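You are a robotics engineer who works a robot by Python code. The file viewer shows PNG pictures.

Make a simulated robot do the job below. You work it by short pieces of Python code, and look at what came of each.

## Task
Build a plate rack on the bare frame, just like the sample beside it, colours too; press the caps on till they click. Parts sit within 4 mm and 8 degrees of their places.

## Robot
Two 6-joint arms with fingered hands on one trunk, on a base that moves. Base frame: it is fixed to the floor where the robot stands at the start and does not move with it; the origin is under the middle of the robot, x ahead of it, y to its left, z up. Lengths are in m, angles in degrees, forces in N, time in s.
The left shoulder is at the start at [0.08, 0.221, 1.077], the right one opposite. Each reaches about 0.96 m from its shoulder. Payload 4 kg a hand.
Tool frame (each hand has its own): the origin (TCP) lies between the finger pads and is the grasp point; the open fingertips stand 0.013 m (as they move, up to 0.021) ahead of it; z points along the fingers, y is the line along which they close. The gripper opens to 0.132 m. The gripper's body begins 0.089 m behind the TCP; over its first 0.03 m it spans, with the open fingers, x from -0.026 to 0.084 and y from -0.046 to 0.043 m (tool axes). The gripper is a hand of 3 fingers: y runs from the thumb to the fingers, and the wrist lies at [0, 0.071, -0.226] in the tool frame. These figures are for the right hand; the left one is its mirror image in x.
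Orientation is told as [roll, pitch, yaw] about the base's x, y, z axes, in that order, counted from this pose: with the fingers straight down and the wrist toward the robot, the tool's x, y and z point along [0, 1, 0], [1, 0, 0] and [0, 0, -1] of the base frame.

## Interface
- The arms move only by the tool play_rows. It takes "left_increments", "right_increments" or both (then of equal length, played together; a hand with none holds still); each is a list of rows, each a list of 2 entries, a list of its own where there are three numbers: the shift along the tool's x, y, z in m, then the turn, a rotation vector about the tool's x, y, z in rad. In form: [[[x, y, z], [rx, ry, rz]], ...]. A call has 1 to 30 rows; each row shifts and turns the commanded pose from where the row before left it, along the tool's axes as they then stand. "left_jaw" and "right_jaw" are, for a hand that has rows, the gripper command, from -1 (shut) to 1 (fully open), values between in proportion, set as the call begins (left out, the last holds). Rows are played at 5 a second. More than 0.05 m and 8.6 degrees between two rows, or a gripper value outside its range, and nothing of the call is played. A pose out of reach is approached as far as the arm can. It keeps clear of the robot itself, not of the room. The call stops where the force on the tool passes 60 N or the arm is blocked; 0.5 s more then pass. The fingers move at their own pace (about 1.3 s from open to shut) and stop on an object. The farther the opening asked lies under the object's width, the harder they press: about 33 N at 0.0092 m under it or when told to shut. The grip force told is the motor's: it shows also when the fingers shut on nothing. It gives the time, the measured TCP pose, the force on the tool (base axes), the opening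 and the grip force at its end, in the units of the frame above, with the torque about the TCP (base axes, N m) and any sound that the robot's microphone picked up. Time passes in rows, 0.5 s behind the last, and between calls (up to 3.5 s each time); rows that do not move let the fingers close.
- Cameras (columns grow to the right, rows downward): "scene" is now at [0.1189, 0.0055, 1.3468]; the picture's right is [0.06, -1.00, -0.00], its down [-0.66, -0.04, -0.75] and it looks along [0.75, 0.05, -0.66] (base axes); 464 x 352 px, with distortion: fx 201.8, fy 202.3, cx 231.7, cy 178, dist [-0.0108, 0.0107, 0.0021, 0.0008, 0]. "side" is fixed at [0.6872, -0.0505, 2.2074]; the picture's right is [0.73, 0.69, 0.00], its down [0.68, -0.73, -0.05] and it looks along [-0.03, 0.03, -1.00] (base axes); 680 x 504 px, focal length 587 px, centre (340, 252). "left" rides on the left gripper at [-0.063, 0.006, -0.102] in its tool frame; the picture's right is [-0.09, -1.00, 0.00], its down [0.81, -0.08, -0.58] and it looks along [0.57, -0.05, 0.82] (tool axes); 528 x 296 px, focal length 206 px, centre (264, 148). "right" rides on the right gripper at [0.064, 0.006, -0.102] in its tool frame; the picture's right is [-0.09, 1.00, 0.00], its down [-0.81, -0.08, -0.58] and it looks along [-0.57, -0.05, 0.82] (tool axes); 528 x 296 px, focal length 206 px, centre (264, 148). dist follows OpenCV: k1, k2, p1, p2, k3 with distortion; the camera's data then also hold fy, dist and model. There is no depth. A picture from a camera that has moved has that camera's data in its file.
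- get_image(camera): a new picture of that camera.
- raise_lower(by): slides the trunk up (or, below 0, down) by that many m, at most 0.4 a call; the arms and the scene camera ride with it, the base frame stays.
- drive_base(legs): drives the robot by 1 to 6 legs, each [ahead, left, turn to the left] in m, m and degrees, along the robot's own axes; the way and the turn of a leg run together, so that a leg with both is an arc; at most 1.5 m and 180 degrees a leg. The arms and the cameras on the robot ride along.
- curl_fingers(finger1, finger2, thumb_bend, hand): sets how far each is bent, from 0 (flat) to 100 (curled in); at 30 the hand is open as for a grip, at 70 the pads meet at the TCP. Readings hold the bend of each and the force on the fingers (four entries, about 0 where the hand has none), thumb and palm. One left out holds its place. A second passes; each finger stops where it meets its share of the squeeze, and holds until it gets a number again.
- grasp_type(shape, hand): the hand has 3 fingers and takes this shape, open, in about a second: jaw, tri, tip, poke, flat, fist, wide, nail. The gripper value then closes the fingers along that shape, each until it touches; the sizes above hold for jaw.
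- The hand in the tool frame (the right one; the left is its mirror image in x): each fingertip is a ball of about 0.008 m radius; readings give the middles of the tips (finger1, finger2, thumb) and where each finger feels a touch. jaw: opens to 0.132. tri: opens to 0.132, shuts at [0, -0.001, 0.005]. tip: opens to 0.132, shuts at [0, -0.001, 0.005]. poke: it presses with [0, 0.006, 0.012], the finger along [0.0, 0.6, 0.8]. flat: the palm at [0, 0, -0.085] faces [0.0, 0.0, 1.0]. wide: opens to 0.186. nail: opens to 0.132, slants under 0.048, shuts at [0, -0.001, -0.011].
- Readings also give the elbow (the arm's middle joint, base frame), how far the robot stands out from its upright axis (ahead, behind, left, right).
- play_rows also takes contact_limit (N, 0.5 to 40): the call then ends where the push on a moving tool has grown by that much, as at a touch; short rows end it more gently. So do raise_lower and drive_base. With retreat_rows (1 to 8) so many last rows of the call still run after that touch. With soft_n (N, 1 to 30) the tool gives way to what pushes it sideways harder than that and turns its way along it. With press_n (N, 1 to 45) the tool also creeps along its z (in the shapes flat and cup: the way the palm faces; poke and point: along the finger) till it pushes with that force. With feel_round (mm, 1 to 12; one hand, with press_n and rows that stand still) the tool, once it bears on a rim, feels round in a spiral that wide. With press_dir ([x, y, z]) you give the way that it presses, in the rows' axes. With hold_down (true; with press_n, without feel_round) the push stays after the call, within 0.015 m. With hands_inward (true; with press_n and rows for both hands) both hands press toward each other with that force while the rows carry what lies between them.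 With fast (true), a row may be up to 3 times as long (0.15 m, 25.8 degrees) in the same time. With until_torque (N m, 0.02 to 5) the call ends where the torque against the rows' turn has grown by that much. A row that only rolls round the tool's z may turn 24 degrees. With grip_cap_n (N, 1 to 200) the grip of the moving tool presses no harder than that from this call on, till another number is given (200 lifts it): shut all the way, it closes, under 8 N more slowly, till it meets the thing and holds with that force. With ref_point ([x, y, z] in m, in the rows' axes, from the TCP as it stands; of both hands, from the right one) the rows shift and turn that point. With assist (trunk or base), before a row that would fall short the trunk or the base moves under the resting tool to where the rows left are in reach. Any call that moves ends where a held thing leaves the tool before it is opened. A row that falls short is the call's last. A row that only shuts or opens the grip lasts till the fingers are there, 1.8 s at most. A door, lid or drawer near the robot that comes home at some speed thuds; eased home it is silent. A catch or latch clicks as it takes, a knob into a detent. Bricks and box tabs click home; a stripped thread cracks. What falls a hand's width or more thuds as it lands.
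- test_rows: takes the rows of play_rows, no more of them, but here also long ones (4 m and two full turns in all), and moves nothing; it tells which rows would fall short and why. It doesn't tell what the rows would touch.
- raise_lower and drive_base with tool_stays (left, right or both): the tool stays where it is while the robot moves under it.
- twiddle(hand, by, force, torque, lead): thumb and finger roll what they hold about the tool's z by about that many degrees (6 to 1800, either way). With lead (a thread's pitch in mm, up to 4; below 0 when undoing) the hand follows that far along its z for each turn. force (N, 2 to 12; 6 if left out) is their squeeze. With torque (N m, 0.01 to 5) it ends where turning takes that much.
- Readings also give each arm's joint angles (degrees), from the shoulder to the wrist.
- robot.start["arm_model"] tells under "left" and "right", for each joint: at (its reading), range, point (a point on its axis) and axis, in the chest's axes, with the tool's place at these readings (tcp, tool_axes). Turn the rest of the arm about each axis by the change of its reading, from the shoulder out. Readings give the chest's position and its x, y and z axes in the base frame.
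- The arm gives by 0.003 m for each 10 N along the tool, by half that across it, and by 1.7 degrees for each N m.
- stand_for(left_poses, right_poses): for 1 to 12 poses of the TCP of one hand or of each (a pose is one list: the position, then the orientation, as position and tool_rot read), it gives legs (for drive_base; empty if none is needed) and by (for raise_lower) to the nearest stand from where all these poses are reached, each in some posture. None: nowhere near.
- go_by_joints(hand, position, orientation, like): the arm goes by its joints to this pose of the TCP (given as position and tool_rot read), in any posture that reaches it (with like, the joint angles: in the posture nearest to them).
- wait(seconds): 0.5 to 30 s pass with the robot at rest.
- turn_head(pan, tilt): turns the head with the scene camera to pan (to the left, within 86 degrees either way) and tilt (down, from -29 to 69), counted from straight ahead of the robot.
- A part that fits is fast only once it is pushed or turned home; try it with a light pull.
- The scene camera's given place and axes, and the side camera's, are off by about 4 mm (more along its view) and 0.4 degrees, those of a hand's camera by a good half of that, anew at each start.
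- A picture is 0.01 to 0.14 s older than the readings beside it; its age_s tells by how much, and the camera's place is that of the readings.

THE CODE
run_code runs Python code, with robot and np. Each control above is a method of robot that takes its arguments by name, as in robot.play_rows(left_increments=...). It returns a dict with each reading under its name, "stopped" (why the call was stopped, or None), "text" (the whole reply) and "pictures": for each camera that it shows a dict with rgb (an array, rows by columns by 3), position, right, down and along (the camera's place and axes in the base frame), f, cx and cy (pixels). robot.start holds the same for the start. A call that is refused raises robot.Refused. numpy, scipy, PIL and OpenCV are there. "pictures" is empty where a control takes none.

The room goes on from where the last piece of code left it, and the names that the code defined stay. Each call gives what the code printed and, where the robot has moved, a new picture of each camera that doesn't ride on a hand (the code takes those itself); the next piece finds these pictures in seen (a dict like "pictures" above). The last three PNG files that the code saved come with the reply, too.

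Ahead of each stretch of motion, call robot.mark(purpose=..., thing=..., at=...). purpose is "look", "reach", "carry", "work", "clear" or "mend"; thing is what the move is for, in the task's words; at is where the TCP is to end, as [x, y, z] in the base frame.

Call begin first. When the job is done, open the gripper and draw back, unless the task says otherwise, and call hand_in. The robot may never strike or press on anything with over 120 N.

Request:
begin()

```text
The code runs in /workdir/runs/start0.
time_s: 0.0
left_position: [0.7335, 0.2208, 0.5504]
left_tool_rot: [-0.1, -57.2, -0.1]
left_ft_force: [-0.1, 0.6, -0.2]
left_moment: [-0.06, -0.02, 0.01]
left_grip_width: 0.1316
left_finger_force: 0.0
left_shape: jaw
left_bend: [30.0, 30.0, 30.0]
left_finger forces: [0.1, 0.0, 0.1, 0.0, 0.0, 0.1]
left_fingertips: [[-0.012, 0.074, 0.0053], [0.0124, 0.0741, 0.0048], [-0.0004, -0.075, 0.0048]]
left_joint angles: [0.0, 18.4, 0.0, 78.0, 0.0, -79.0, 0.0]
left_elbow: [0.2328, 0.2195, 0.7308]
right_position: [0.2723, -0.2023, 1.1225]
right_tool_rot: [0.0, 0.2, 0.0]
right_ft_force: [0.1, -0.3, -0.9]
right_moment: [-0.01, 0.01, 0.02]
right_grip_width: 0.1318
right_finger_force: 0.1
right_shape: jaw
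right_bend: [30.0, 30.0, 30.0]
right_finger forces: [0.1, 0.1, 0.0, 0.1, 0.1, 0.0]
right_fingertips: [[0.0123, 0.0739, 0.0057], [-0.0114, 0.0737, 0.0052], [-0.0006, -0.0742, 0.0039]]
right_joint angles: [-3.9, 76.1, 0.0, 129.2, -2.8, 114.8, 1.9]
right_elbow: [0.4483, -0.1959, 1.023]
trunk travel left (down, up): [-0.329, 0.511]
robot x, y, heading: [0.0003, 0.0025, 0.2]
stands out: [0.787, 0.29, 0.293, 0.297]
chest position: [0.0035, 0.0003, 1.0769]
chest axes: [[1.0, 0.0, -0.003], [0.0, 1.0, -0.0001], [0.003, 0.0001, 1.0]]
head pan, tilt: [3.7, 41.3]
at 0 s; pictures: scene, side
```

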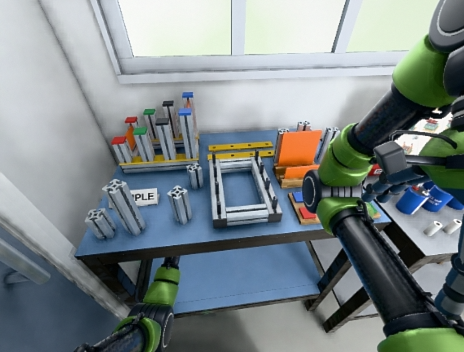

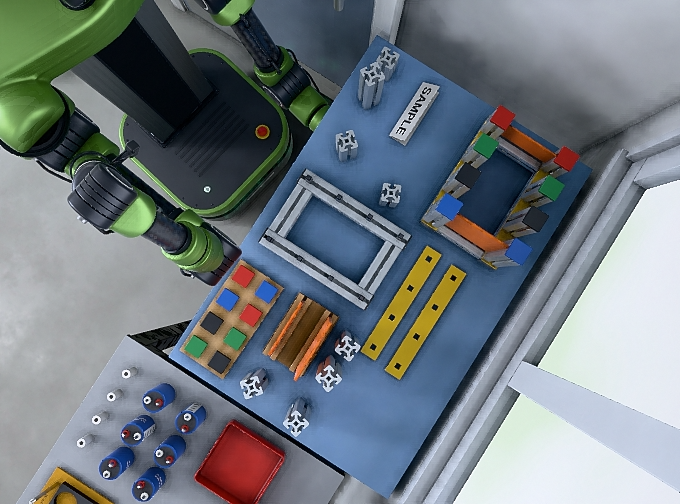

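```python
import numpy as np, cv2, os
from PIL import Image
print(robot.start.keys())
P=robot.start['pictures']
for k,v in P.items():
    print(k,{a:(b if a!='rgb' else b.shape) for a,b in v.items()})
def up(img,box,s,name):
    x0,y0,x1,y1=box
    im=Image.fromarray(img[y0:y1,x0:x1]).resize(((x1-x0)*s,(y1-y0)*s),Image.LANCZOS)
    im.save(name)
up(P['side']['rgb'],(400,80,620,300),5,'a.png')
up(P['side']['rgb'],(160,230,480,460),4,'b.png')
up(P['scene']['rgb'],(70,80,400,270),4,'c.png')
print(robot.start['arm_model'])
print(os.getcwd())
```

```text
dict_keys(['stopped', 'text', 'time_s', 'left_position', 'left_tool_rot', 'left_ft_force', 'left_moment', 'left_grip_width', 'left_finger_force', 'left_shape', 'left_bend', 'left_finger forces', 'left_fingertips', 'left_joint angles', 'left_elbow', 'right_position', 'right_tool_rot', 'right_ft_force', 'right_moment', 'right_grip_width', 'right_finger_force', 'right_shape', 'right_bend', 'right_finger forces', 'right_fingertips', 'right_joint angles', 'right_elbow', 'trunk travel left (down, up)', 'robot x, y, heading', 'stands out', 'chest position', 'chest axes', 'head pan, tilt', 'pictures', 'arm_model'])
scene {'position': array([0.1189, 0.0055, 1.3468]), 'right': array([ 6.38e-02, -9.98e-01, -1.00e-04]), 'down': array([-0.6613, -0.0422, -0.7489]), 'along': array([ 0.7474,  0.0479, -0.6627]), 'f': 201.8, 'cx': 231.7, 'cy': 178.0, 'fy': 202.3, 'dist': array([-0.0108,  0.0107,  0.0021,  0.0008,  0.    ]), 'model': 'radial', 'age_s': 0.094, 'rgb': (352, 464, 3)}
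right {'position': array([ 0.2802, -0.1404,  1.2242]), 'right': array([ 0.9957, -0.0926,  0.0013]), 'down': array([-0.0765, -0.8141,  0.5757]), 'along': array([-0.0522, -0.5733, -0.8176]), 'f': 206.0, 'cx': 264.0, 'cy': 148.0, 'age_s': 0.095, 'rgb': (296, 528, 3)}
left {'position': array([0.6498, 0.1581, 0.6116]), 'right': array([-0.5392, -0.0932, -0.837 ]), 'down': array([-0.5255,  0.8138,  0.2479]), 'along': array([ 0.6581,  0.5735, -0.4878]), 'f': 206.0, 'cx': 264.0, 'cy': 148.0, 'age_s': 0.077, 'rgb': (296, 528, 3)}
side {'position': array([ 0.6872, -0.0505,  2.2074]), 'right': array([0.7284, 0.6852, 0.    ]), 'down': array([ 0.6845, -0.7276, -0.0467]), 'along': array([-0.032 ,  0.034 , -0.9989]), 'f': 586.7, 'cx': 340.0, 'cy': 252.0, 'age_s': 0.089, 'rgb': (504, 680, 3)}
{'left': {'at': [-0.01, 18.42, 0.0, 78.04, 0.0, -79.04, 0.03], 'range': [[-107.0, 107.0], [-66.0, 124.0], [0.0, 0.0], [2.0, 147.0], [-164.0, 164.0], [-115.0, 115.0], [-172.0, 172.0]], 'point': [[0.0765, 0.2207, 0.104], [0.0768, 0.2207, 0.0004], [0.1127, 0.2207, -0.1062], [0.2323, 0.2207, -0.3429], [0.3454, 0.2207, -0.368], [0.5764, 0.2207, -0.3411], [0.5976, 0.2207, -0.4079]], 'axis': [[-0.003, -0.0001, 1.0], [-0.0001, -1.0, -0.0001], [0.0, 0.0, 0.0], [-0.0001, -1.0, -0.0001], [-0.9933, 0.0002, -0.1155], [-0.0001, -1.0, -0.0002], [-0.3022, -0.0001, 0.9532]], 'slides': [False, False, False, False, False, False, False], 'tcp': [0.729, 0.2207, -0.5218], 'tool_axes': [[-0.0003, 1.0, 0.0], [0.536, 0.0001, 0.8442], [0.8442, 0.0003, -0.536]]}, 'right': {'at': [-3.94, 76.13, 0.0, 129.24, -2.78, 114.78, 1.86], 'range': [[-107.0, 107.0], [-66.0, 124.0], [0.0, 0.0], [2.0, 147.0], [-164.0, 164.0], [-115.0, 115.0], [-172.0, 172.0]], 'point': [[0.0765, -0.2209, 0.104], [0.0768, -0.2209, 0.0003], [0.1858, -0.2134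, -0.0263], [0.4492, -0.1953, -0.0516], [0.4363, -0.1961, 0.0635], [0.3363, -0.203, 0.2734], [0.2916, -0.203, 0.2195]], 'axis': [[0.003, 0.0001, -1.0], [0.0688, -0.9976, 0.0001], [0.0, 0.0, 0.0], [0.0688, -0.9976, 0.0001], [-0.4301, -0.0295, 0.9023], [0.025, -0.9995, -0.0208], [-0.6391, 0.0, -0.7692]], 'slides': [False, False, False, False, False, False, False], 'tcp': [0.2667, -0.203, 0.0474], 'tool_axes': [[-0.0001, 1.0, 0.0001], [1.0, 0.0001, 0.0049], [0.0049, 0.0001, -1.0]]}}
/workdir/runs/start0
at 0 s; pictures: a.png, b.png, c.png
```

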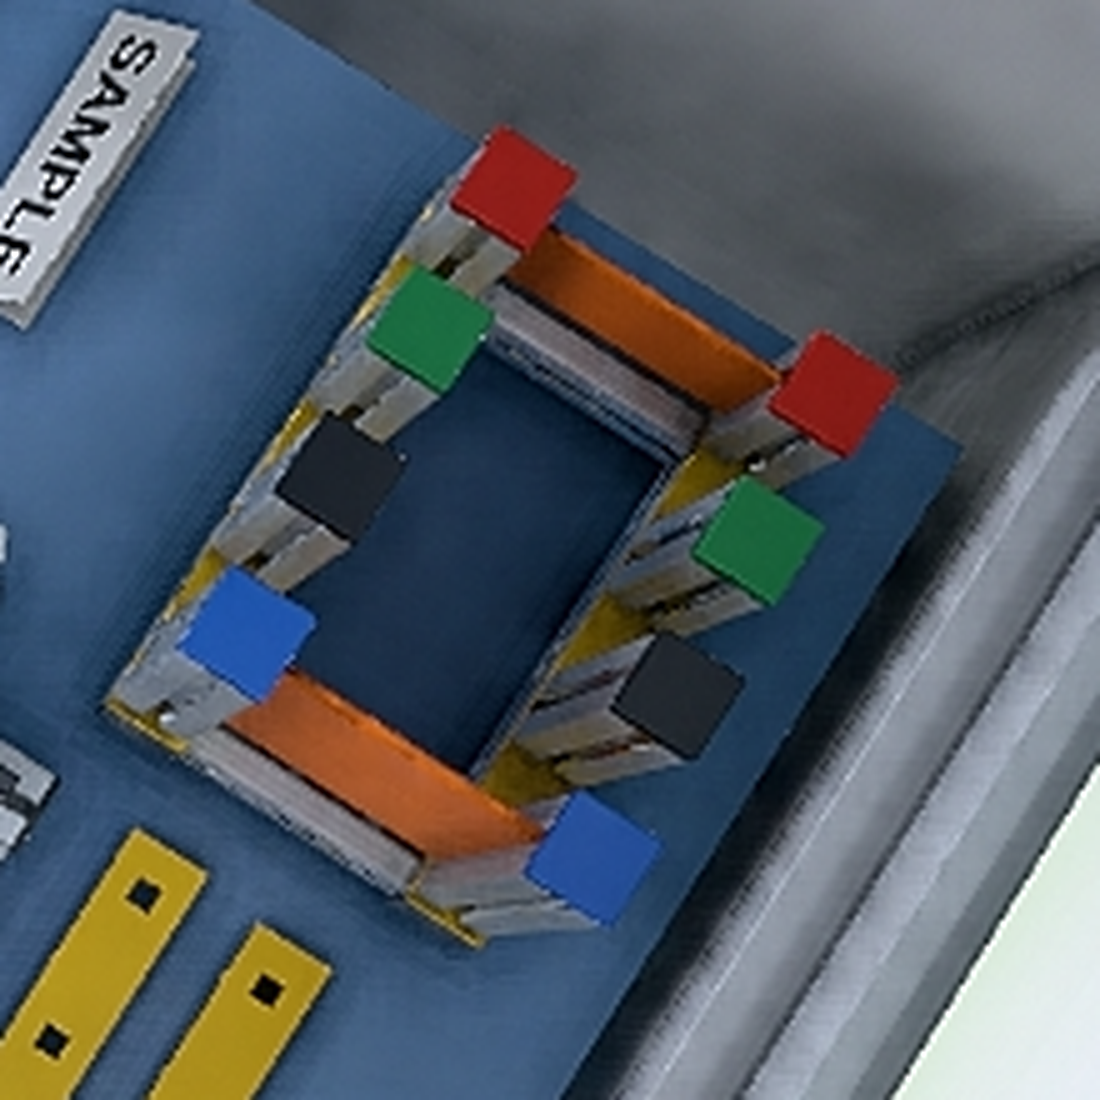

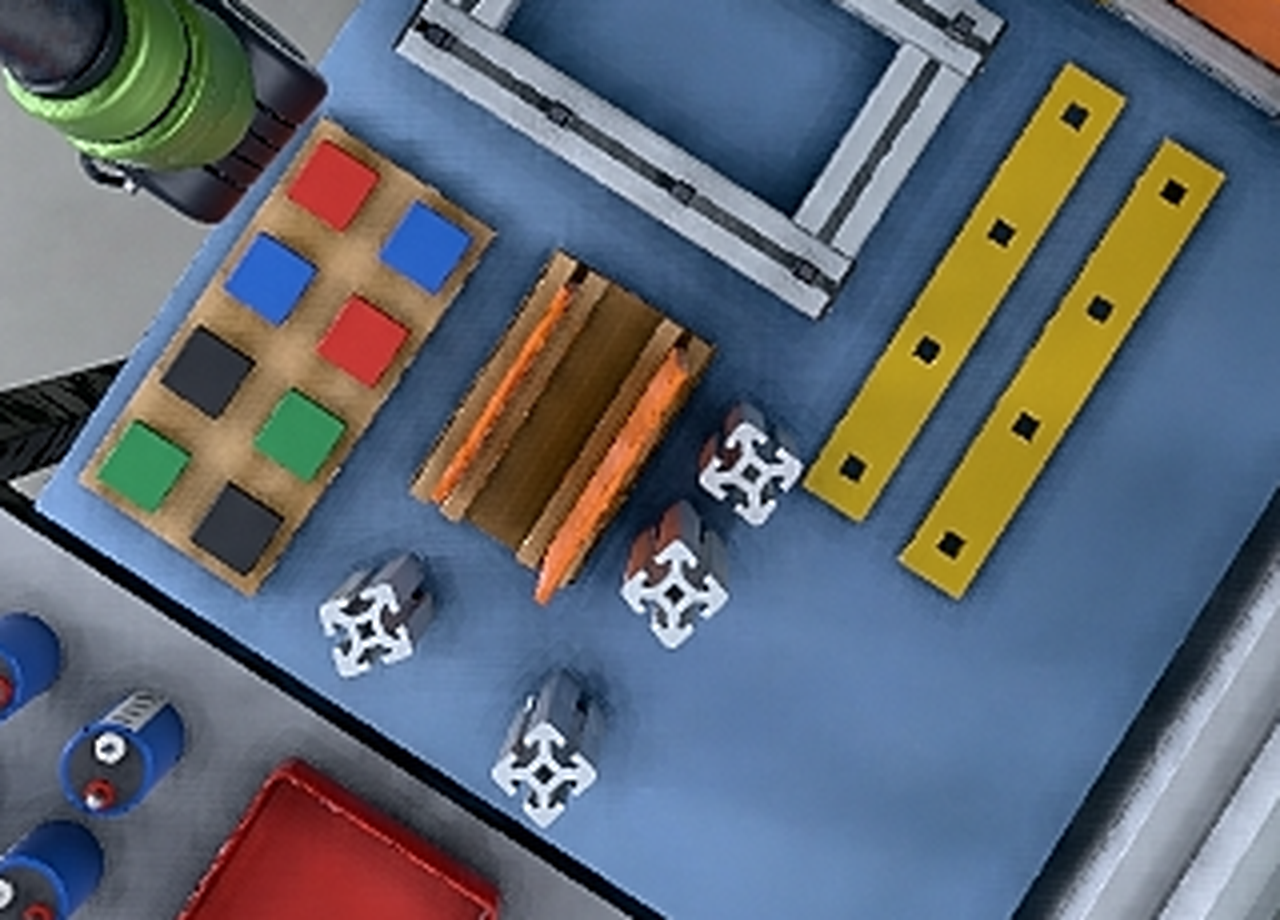

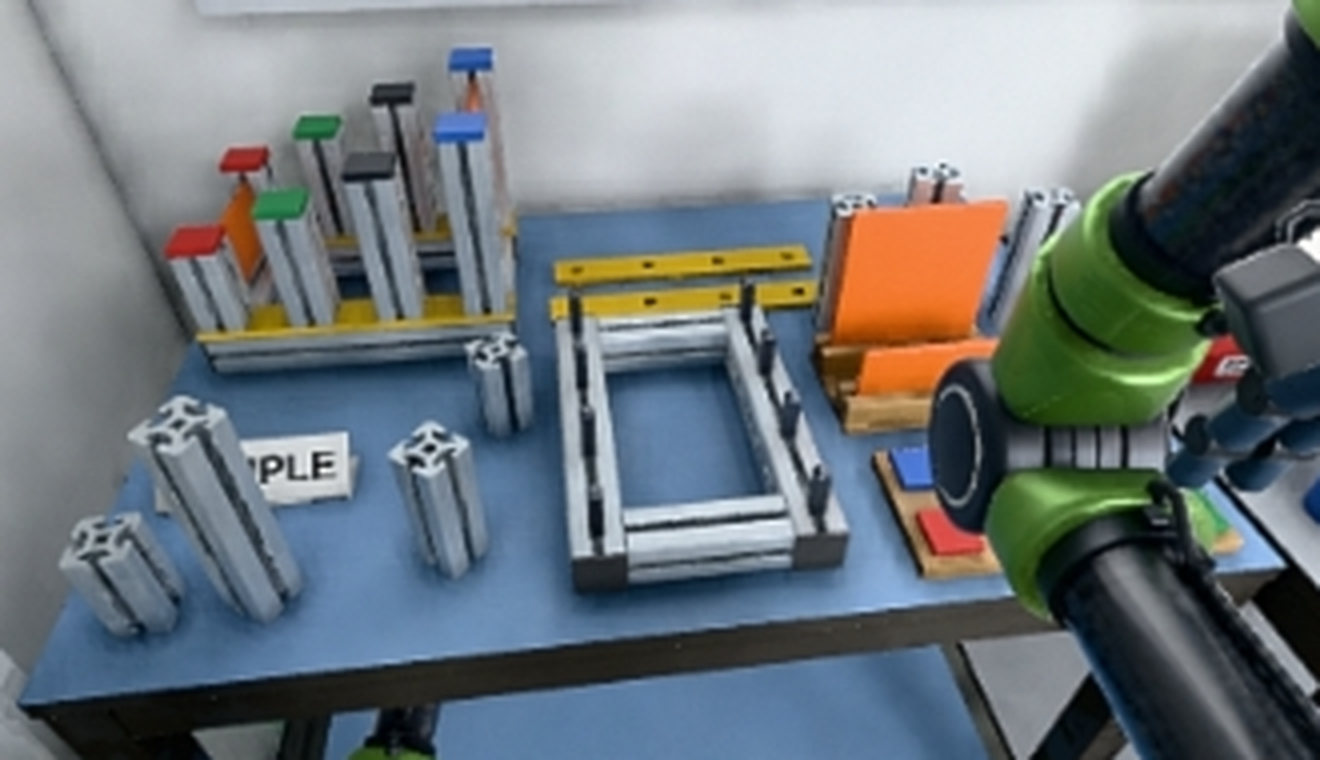

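```python
up(P['side']['rgb'],(240,30,460,320),4,'a.png')
im=np.vstack([P['left']['rgb'],P['right']['rgb']])
up(im,(0,0,528,592),2,'b.png')
up(P['scene']['rgb'],(100,80,290,240),7,'c.png')
```

```text
at 0 s; pictures: a.png, b.png, c.png
```

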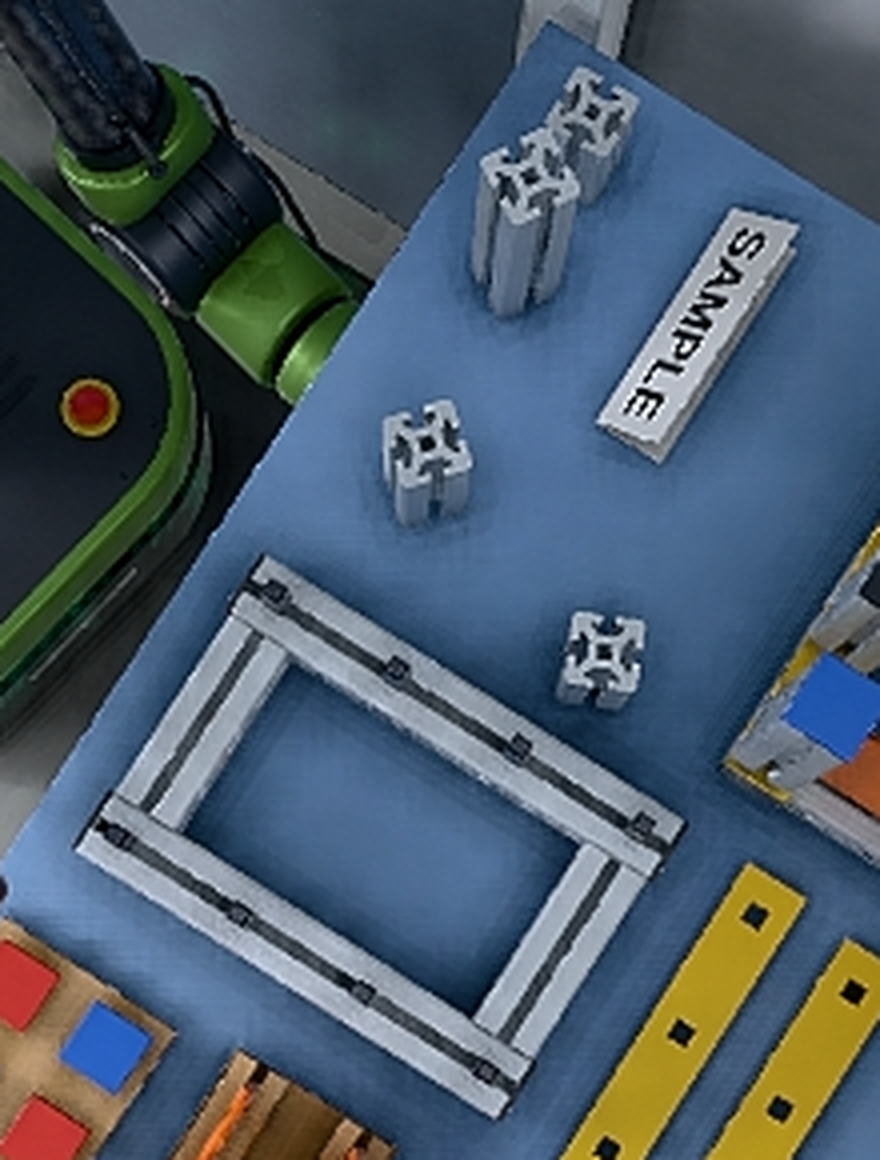

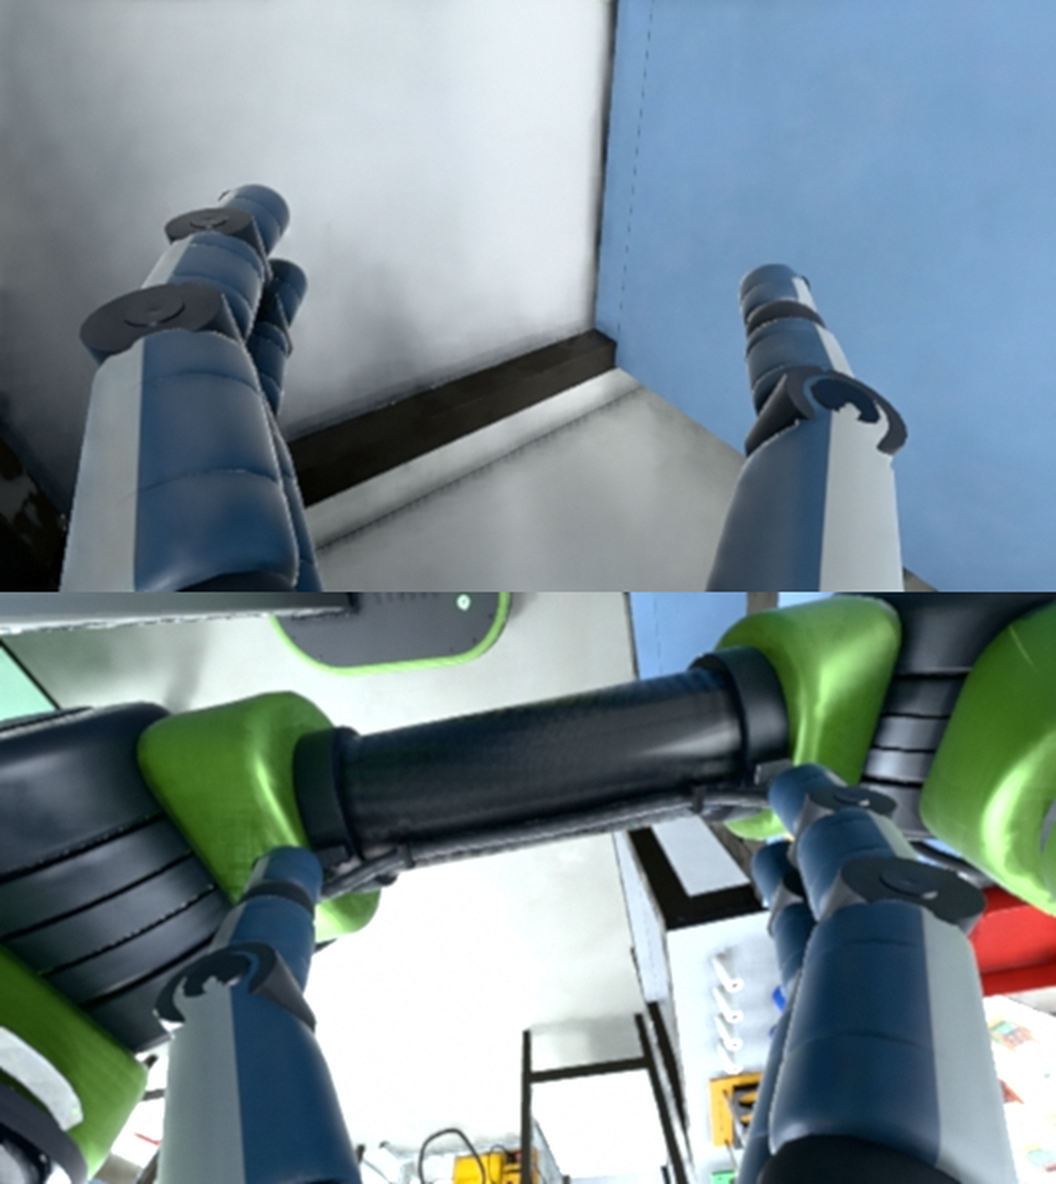

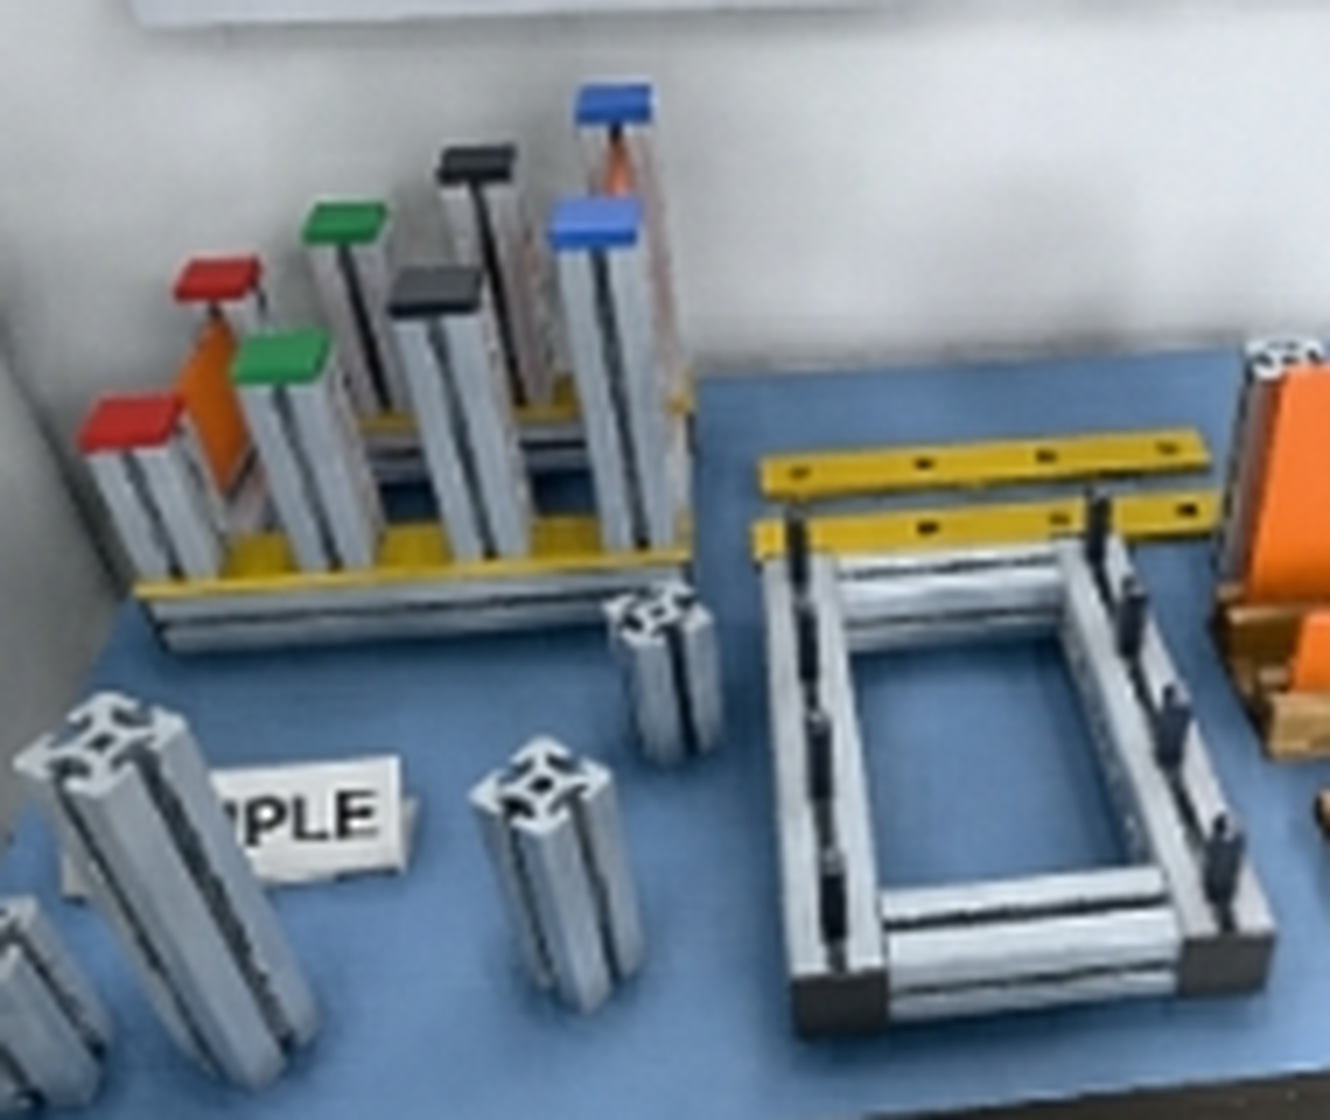

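```python
def ray(c,u,v):
    if 'dist' in c:
        K=np.array([[c['f'],0,c['cx']],[0,c['fy'],c['cy']],[0,0,1]])
        p=cv2.undistortPoints(np.array([[[u,v]]],float),K,np.array(c['dist']))[0,0]
    else:
        p=np.array([(u-c['cx'])/c['f'],(v-c['cy'])/c['f']])
    d=c['right']*p[0]+c['down']*p[1]+c['along']
    return np.array(c['position'],float),d/np.linalg.norm(d)
def proj(c,X):
    X=np.atleast_2d(np.array(X,float))-c['position']
    q=np.stack([X@c['right'],X@c['down'],X@c['along']],1)
    if 'dist' in c:
        K=np.array([[c['f'],0,c['cx']],[0,c['fy'],c['cy']],[0,0,1]])
        return cv2.projectPoints(q,np.zeros(3),np.zeros(3),K,np.array(c['dist']))[0][:,0]
    return np.stack([c['cx']+c['f']*q[:,0]/q[:,2],c['cy']+c['f']*q[:,1]/q[:,2]],1)
def onz(c,u,v,z):
    o,d=ray(c,u,v); return o+d*(z-o[2])/d[2]
def tri(*obs):
    A=np.zeros((3,3));b=np.zeros(3)
    R=[ray(*o) for o in obs]
    for o,d in R:
        M=np.eye(3)-np.outer(d,d);A+=M;b+=M@o
    X=np.linalg.solve(A,b)
    return X,[round(float(np.linalg.norm(np.cross(X-o,d))),4) for o,d in R]
np.set_printoptions(precision=4,suppress=True,linewidth=160)
S0=P['side'];C0=P['scene']
def z2(box,s):
    return lambda x,y:(box[0]+x/s-0.5,box[1]+y/s-0.5)
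sa=z2((240,30),4); sb=z2((160,230),4); ss=z2((400,80),5); cc=z2((100,80),7); c4=z2((70,80),4)
pts={
'tab NL':(sa(552,20),c4(22,708)),
'tab NR':(sb(35,505),c4(1287,568)),
'frame NL top':(sa(265,553),cc(790,975)),
'frame NR top':(sa(76,848),cc(1277,930)),
'postA(short L)':(sa(592,113),c4(103,540)),
'postB':(sa(530,176),cc(103,742)),
'postC':(sa(428,444),cc(543,785)),
'postD':(sa(604,653),cc(657,608)),
'postE':(sb(751,472),c4(853,203)),
'postF':(sb(675,594),c4(935,172)),
'postG':(sb(545,775),c4(1047,197)),
'red near':(ss(513,188),cc(132,415)),
'green near':(ss(430,328),cc(283,350)),
'black near':(ss(340,478),cc(437,284)),
'blue near':(ss(247,635),cc(597,215)),
'red far':(ss(835,394),cc(218,272)),
'green far':(ss(758,540),cc(346,215)),
'black far':(ss(680,695),cc(477,157)),
'blue far':(ss(595,860),cc(615,97)),
'strip far h1':(sb(1173,191),cc(799,472)),
'strip far h2':(sb(1099,309),cc(924,464)),
'strip far h3':(sb(1025,426),cc(1046,456)),
'strip far h4':(sb(951,544),cc(1168,448)),
'strip near h2':(sb(1001,233),cc(929,527)),
'strip near h4':(sb(853,467),cc(1187,510)),
'pin L1':(sa(277,594),cc(833,858)),
'pin L4':(sa(643,825),cc(796,512)),
'pin R1':(sa(118,836),cc(1226,823)),
'pin R4':(sa(486,1071),cc(1098,492)),
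'tall panel TL':(sb(682,350),c4(852,211)),
'tall panel TR':(sb(541,600),c4(1006,202)),
'short panel TL':(sb(566,290),c4(862,351)),
}
for k,(a,b) in pts.items():
    print(k,*tri((S0,*a),(C0,*b)))
```

```text
tab NL [0.3537 0.434  0.841 ] [0.0008, 0.0008]
tab NR [ 0.5189 -0.4503  0.8458] [0.0007, 0.0007]
frame NL top [0.4582 0.0804 0.8928] [0.0004, 0.0004]
frame NR top [ 0.4952 -0.1142  0.8904] [0.0002, 0.0002]
postA(short L) [0.4266 0.3807 0.9279] [0.0015, 0.0015]
postB [0.4448 0.3035 1.0191] [0.0008, 0.0008]
postC [0.4927 0.177  0.958 ] [0.0005, 0.0005]
postD [0.6376 0.1648 0.9313] [0.0017, 0.0017]
postE [ 0.7945 -0.14    0.9902] [0.0024, 0.0024]
postF [ 0.8061 -0.2092  1.0174] [0.0017, 0.0017]
postG [ 0.8243 -0.3244  0.9873] [0.0034, 0.0034]
red near [0.7012 0.4326 0.9891] [0.0016, 0.0016]
green near [0.7156 0.354  1.0191] [0.0008, 0.0008]
black near [0.7296 0.2755 1.0484] [0.0011, 0.0011]
blue near [0.7439 0.1975 1.078 ] [0.001, 0.001]
red far [0.8586 0.4605 0.9894] [0.0015, 0.0015]
green far [0.8719 0.3818 1.0194] [0.0013, 0.0013]
black far [0.8866 0.3043 1.0485] [0.0013, 0.0013]
blue far [0.9008 0.2255 1.0779] [0.0011, 0.0011]
strip far h1 [0.8724 0.1324 0.8576] [0.0016, 0.0016]
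strip far h2 [0.8876 0.0538 0.857 ] [0.0018, 0.0018]
strip far h3 [ 0.9023 -0.024   0.8568] [0.0019, 0.0019]
strip far h4 [ 0.9172 -0.1026  0.8568] [0.0014, 0.0014]
strip near h2 [0.8169 0.0467 0.8579] [0.0014, 0.0014]
strip near h4 [ 0.8465 -0.1093  0.8569] [0.0011, 0.0011]
pin L1 [0.4854 0.0646 0.9322] [0.0005, 0.0005]
pin L4 [0.7175 0.1095 0.9338] [0.0011, 0.0011]
pin R1 [ 0.5137 -0.0906  0.9323] [0.001, 0.001]
pin R4 [ 0.7469 -0.0462  0.9332] [0.0012, 0.0012]
tall panel TL [ 0.724  -0.1212  1.0204] [0.0018, 0.0018]
tall panel TR [ 0.759  -0.259   1.0147] [0.0007, 0.0007]
short panel TL [ 0.6595 -0.1418  0.9254] [0.0028, 0.0028]
at 0 s; pictures: none, as the robot has not moved
```

```python
import time
from scipy.spatial.transform import Rotation as Rot
from scipy.optimize import least_squares
AM=robot.start['arm_model']
R0=np.array([[0,1,0],[1,0,0],[0,0,-1]],float).T
def rpy2R(r): return Rot.from_euler('xyz',r,degrees=True).as_matrix()@R0
def R2rpy(R): return Rot.from_matrix(R@R0.T).as_euler('xyz',degrees=True)
def fk_chest(h,q):
    m=AM[h];R=np.eye(3);t=np.zeros(3);pts=[]
    for i in range(7):
        p=np.array(m['point'][i]);a=np.array(m['axis'][i])
        pts.append(R@p+t)
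        if np.linalg.norm(a)<.5: continue
        Ri=Rot.from_rotvec(a/np.linalg.norm(a)*np.radians(q[i]-m['at'][i])).as_matrix()
        t=t+R@(p-Ri@p);R=R@Ri
    return R@np.array(m['tcp'])+t,R@np.array(m['tool_axes']).T,np.array(pts)
st=robot.start
for h in('left','right'):
    p,R,pts=fk_chest(h,st[h+'_joint angles'])
    Ca=np.array(st['chest axes']).T
    print(Ca@p+st['chest position'],st[h+'_position'],R2rpy(Ca@R),st[h+'_tool_rot'])
    print(pts@Ca.T+st['chest position'])
up(P['scene']['rgb'],(0,180,464,352),3,'a.png')
up(P['side']['rgb'],(0,0,420,320),3,'b.png')
print([m for m in dir(robot) if not m.startswith('_')])
```

```text
[0.7308 0.221  0.5524] [0.7335, 0.2208, 0.5504] [  0.0102 -57.3958  -0.0098] [-0.1, -57.2, -0.1]
[[0.0803 0.221  1.1806]
 [0.0803 0.221  1.077 ]
 [0.1158 0.221  0.9703]
 [0.2347 0.221  0.7332]
 [0.3476 0.221  0.7077]
 [0.5788 0.2211 0.7336]
 [0.5997 0.221  0.6668]]
[ 0.2705 -0.2028  1.1235] [0.2723, -0.2023, 1.1225] [-0.0215 -0.0584 -0.0834] [0.0, 0.2, 0.0]
[[ 0.0803 -0.2206  1.1807]
 [ 0.0803 -0.2206  1.077 ]
 [ 0.1892 -0.2132  1.05  ]
 [ 0.4525 -0.1953  1.0238]
 [ 0.4401 -0.196   1.1389]
 [ 0.341  -0.2028  1.3493]
 [ 0.2961 -0.2028  1.2955]]
['Refused', 'start']
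at 0 s; pictures: a.png, b.png
```

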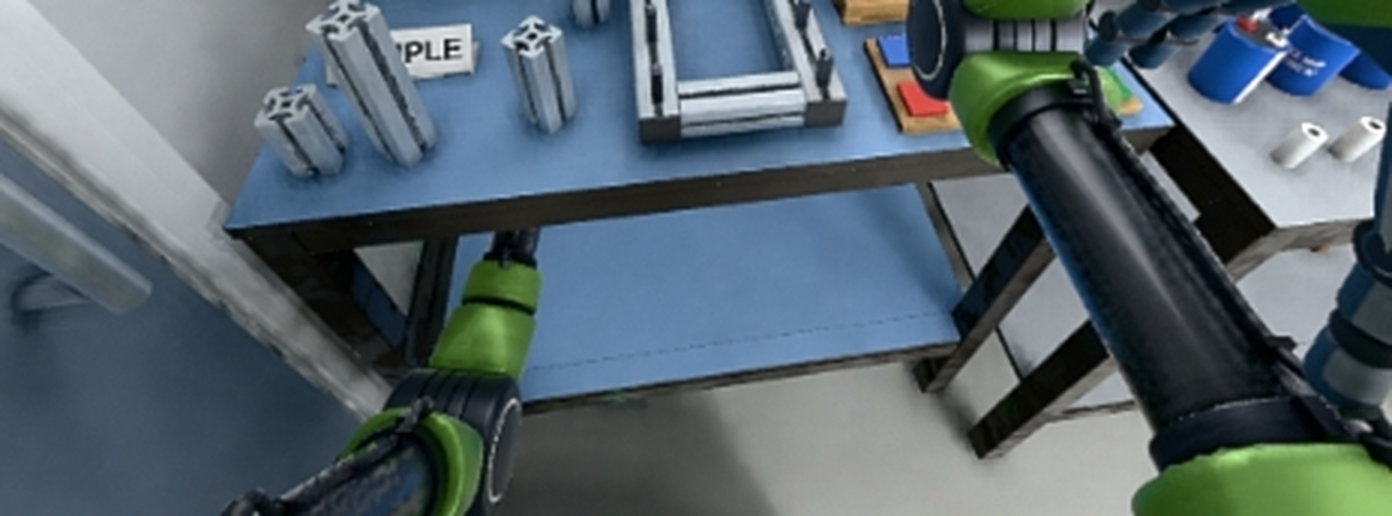

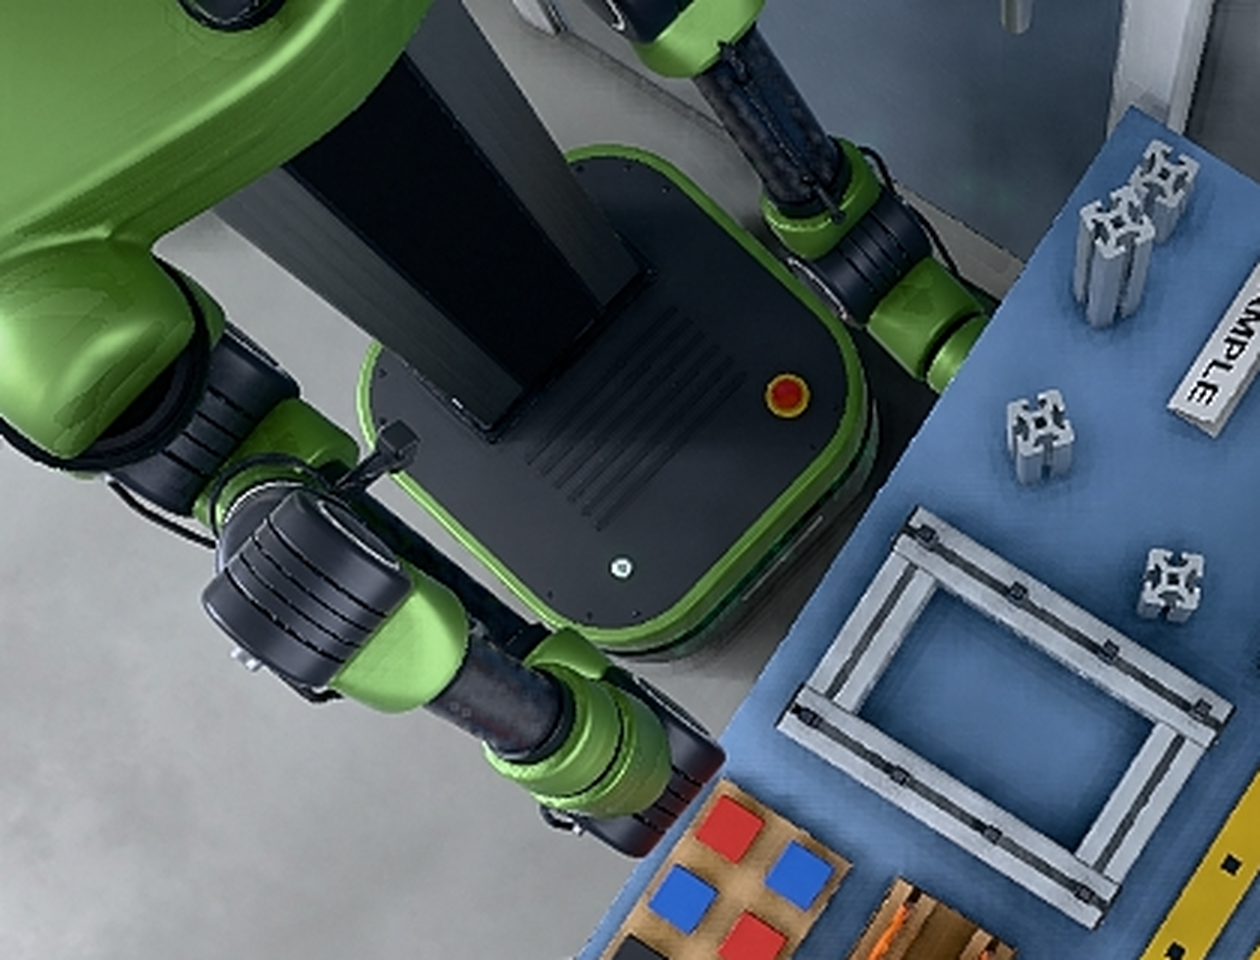

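```python
s3=z2((0,0),3); c3=z2((0,180),3)
print('door bottom',onz(S0,*s3(570,45),0),onz(S0,*s3(720,130),0),onz(S0,*s3(900,190),0),onz(S0,*s3(1010,265),0))
print('handle tip',tri((S0,*s3(1017,25)),(C0,*c3(138,295))))
print('leg foot R',onz(C0,*c3(925,392),0), 'other table foot',onz(C0,*c3(985,457),0))
for z in (0.15,0.2,0.25): print('shelf edge',z,onz(C0,*c3(525,402),z),onz(C0,*c3(955,342),z))
print('table edge',onz(C0,*c3(228,230),.85),onz(C0,*c3(700,172),.85),onz(C0,*c3(1172,126),.85))
for z in(.82,.8,.78):print('apron',z,onz(C0,*c3(520,226),z),onz(C0,*c3(900,183),z))
print('table corners',[onz(S0,*p,.85) for p in (sa(552,20),ss(962,447),(388,498),sb(35,505))])
for z in(.25,.3):print('base',z,[onz(S0,*s3(*p),z) for p in((866,400),(690,620),(360,400),(600,147),(780,545))])
print('column',onz(S0,*s3(495,438),.28),onz(S0,*s3(655,272),.28))
im=robot.get_image(camera='left');print(im.keys())
```

```text
door bottom [-0.4299  0.2936  0.    ] [-0.2135  0.3451  0.    ] [0.0074 0.446  0.    ] [0.176  0.4715 0.    ]
handle tip (array([0.2686, 0.3897, 0.9264]), [0.0024, 0.0024])
leg foot R [ 0.5173 -0.4105  0.    ] other table foot [ 0.4223 -0.4959  0.    ]
shelf edge 0.15 [0.414  0.3172 0.15  ] [ 0.556  -0.4357  0.15  ]
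shelf edge 0.2 [0.4017 0.3042 0.2   ] [ 0.5377 -0.4172  0.2   ]
shelf edge 0.25 [0.3893 0.2912 0.25  ] [ 0.5195 -0.3988  0.25  ]
table edge [0.3502 0.4264 0.85  ] [0.4325 0.0225 0.85  ] [ 0.5151 -0.444   0.85  ]
apron 0.82 [0.3847 0.1854 0.82  ] [ 0.4518 -0.1715  0.82  ]
apron 0.8 [0.3947 0.1922 0.8   ] [ 0.4645 -0.1782  0.8   ]
apron 0.78 [0.4048 0.1991 0.78  ] [ 0.4771 -0.1849  0.78  ]
table corners [array([0.3564, 0.4301, 0.85  ]), array([0.9386, 0.5394, 0.85  ]), array([ 1.1065, -0.3371,  0.85  ]), array([ 0.5198, -0.4484,  0.85  ])]
base 0.25 [array([0.2215, 0.1894, 0.25  ]), array([ 0.2493, -0.1257,  0.25  ]), array([-0.1927, -0.2003,  0.25  ]), array([-0.1969,  0.1931,  0.25  ]), array([0.2643, 0.0043, 0.25  ])]
base 0.3 [array([0.2334, 0.1832, 0.3   ]), array([ 0.2605, -0.1237,  0.3   ]), array([-0.1703, -0.1965,  0.3   ]), array([-0.1743,  0.1868,  0.3   ]), array([0.2751, 0.0029, 0.3   ])]
column [-0.0409 -0.1262  0.28  ] [-0.0409  0.1294  0.28  ]
dict_keys(['stopped', 'text', 'taken', 'pictures'])
at 0 s; pictures: none, as the robot has not moved
```

```python
TH=10.6
def Rz(a):
    a=np.radians(a);return np.array([[np.cos(a),-np.sin(a),0],[np.sin(a),np.cos(a),0],[0,0,1]])
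RT=Rz(TH)
def T2B(p): return np.array(p,float)@RT.T
def B2T(p): return np.array(p,float)@RT
def rect(c,z,u0,u1,v0,v1,res=0.0005,grid=0.02,img=None):
    # picture: up = +u, left = +v
    us=np.arange(u1,u0,-res);vs=np.arange(v1,v0,-res)
    U,V=np.meshgrid(us,vs,indexing='ij')
    X=T2B(np.stack([U.ravel(),V.ravel(),np.full(U.size,z)],1))
    uv=proj(c,X).reshape(U.shape+(2,)).astype(np.float32)
    im=cv2.remap(c['rgb'] if img is None else img,uv[...,0],uv[...,1],cv2.INTER_CUBIC)
    if grid:
        for u in np.arange(np.ceil(u0/grid)*grid,u1,grid):
            y=int(round((u1-u)/res));cv2.line(im,(0,y),(8,y),(255,0,255),1);cv2.putText(im,'%.2f'%u,(10,y+4),0,.35,(255,0,255),1)
        for v in np.arange(np.ceil(v0/grid)*grid,v1,grid):
            x=int(round((v1-v)/res));cv2.line(im,(x,0),(x,8),(255,0,255),1);cv2.putText(im,'%.2f'%v,(x-14,20),0,.35,(255,0,255),1)
    return im
def save(im,n): Image.fromarray(im).save(n)
save(rect(S0,0.857,0.40,1.05,-0.56,0.40,0.0007,0.05),'a.png')
H0=onz(S0,*sb(367,628),0.96);print(H0)
for k,(a,b) in pts_obs.items() if 'pts_obs' in globals() else []: pass
post0={'A':(sa(592,113),.08),'B':(sa(530,176),.17),'C':(sa(428,444),.11),'D':(sa(604,653),.08),'E':(sb(751,472),.14),'F':(sb(675,594),.17),'G':(sb(545,775),.14),'H':(sb(367,628),.11)}
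tiles=[]
for k,(p,h) in post0.items():
    X=B2T(onz(S0,*p,.85+h));print(k,X)
    tiles.append(rect(S0,.85+h,X[0]-.04,X[0]+.04,X[1]-.04,X[1]+.04,0.00025,0)[:320,:320])
save(np.vstack([np.hstack(tiles[:4]),np.hstack(tiles[4:])]),'b.png')
```

```text
[ 0.7054 -0.3426  0.96  ]
A [0.4902 0.2935 0.93  ]
B [0.4934 0.2154 1.02  ]
C [0.5171 0.0824 0.96  ]
D [0.657  0.0433 0.93  ]
E [ 0.7544 -0.286   0.99  ]
F [ 0.7529 -0.3551  1.02  ]
G [ 0.7487 -0.4729  0.99  ]
H [ 0.6303 -0.4666  0.96  ]
at 0 s; pictures: a.png, b.png
```

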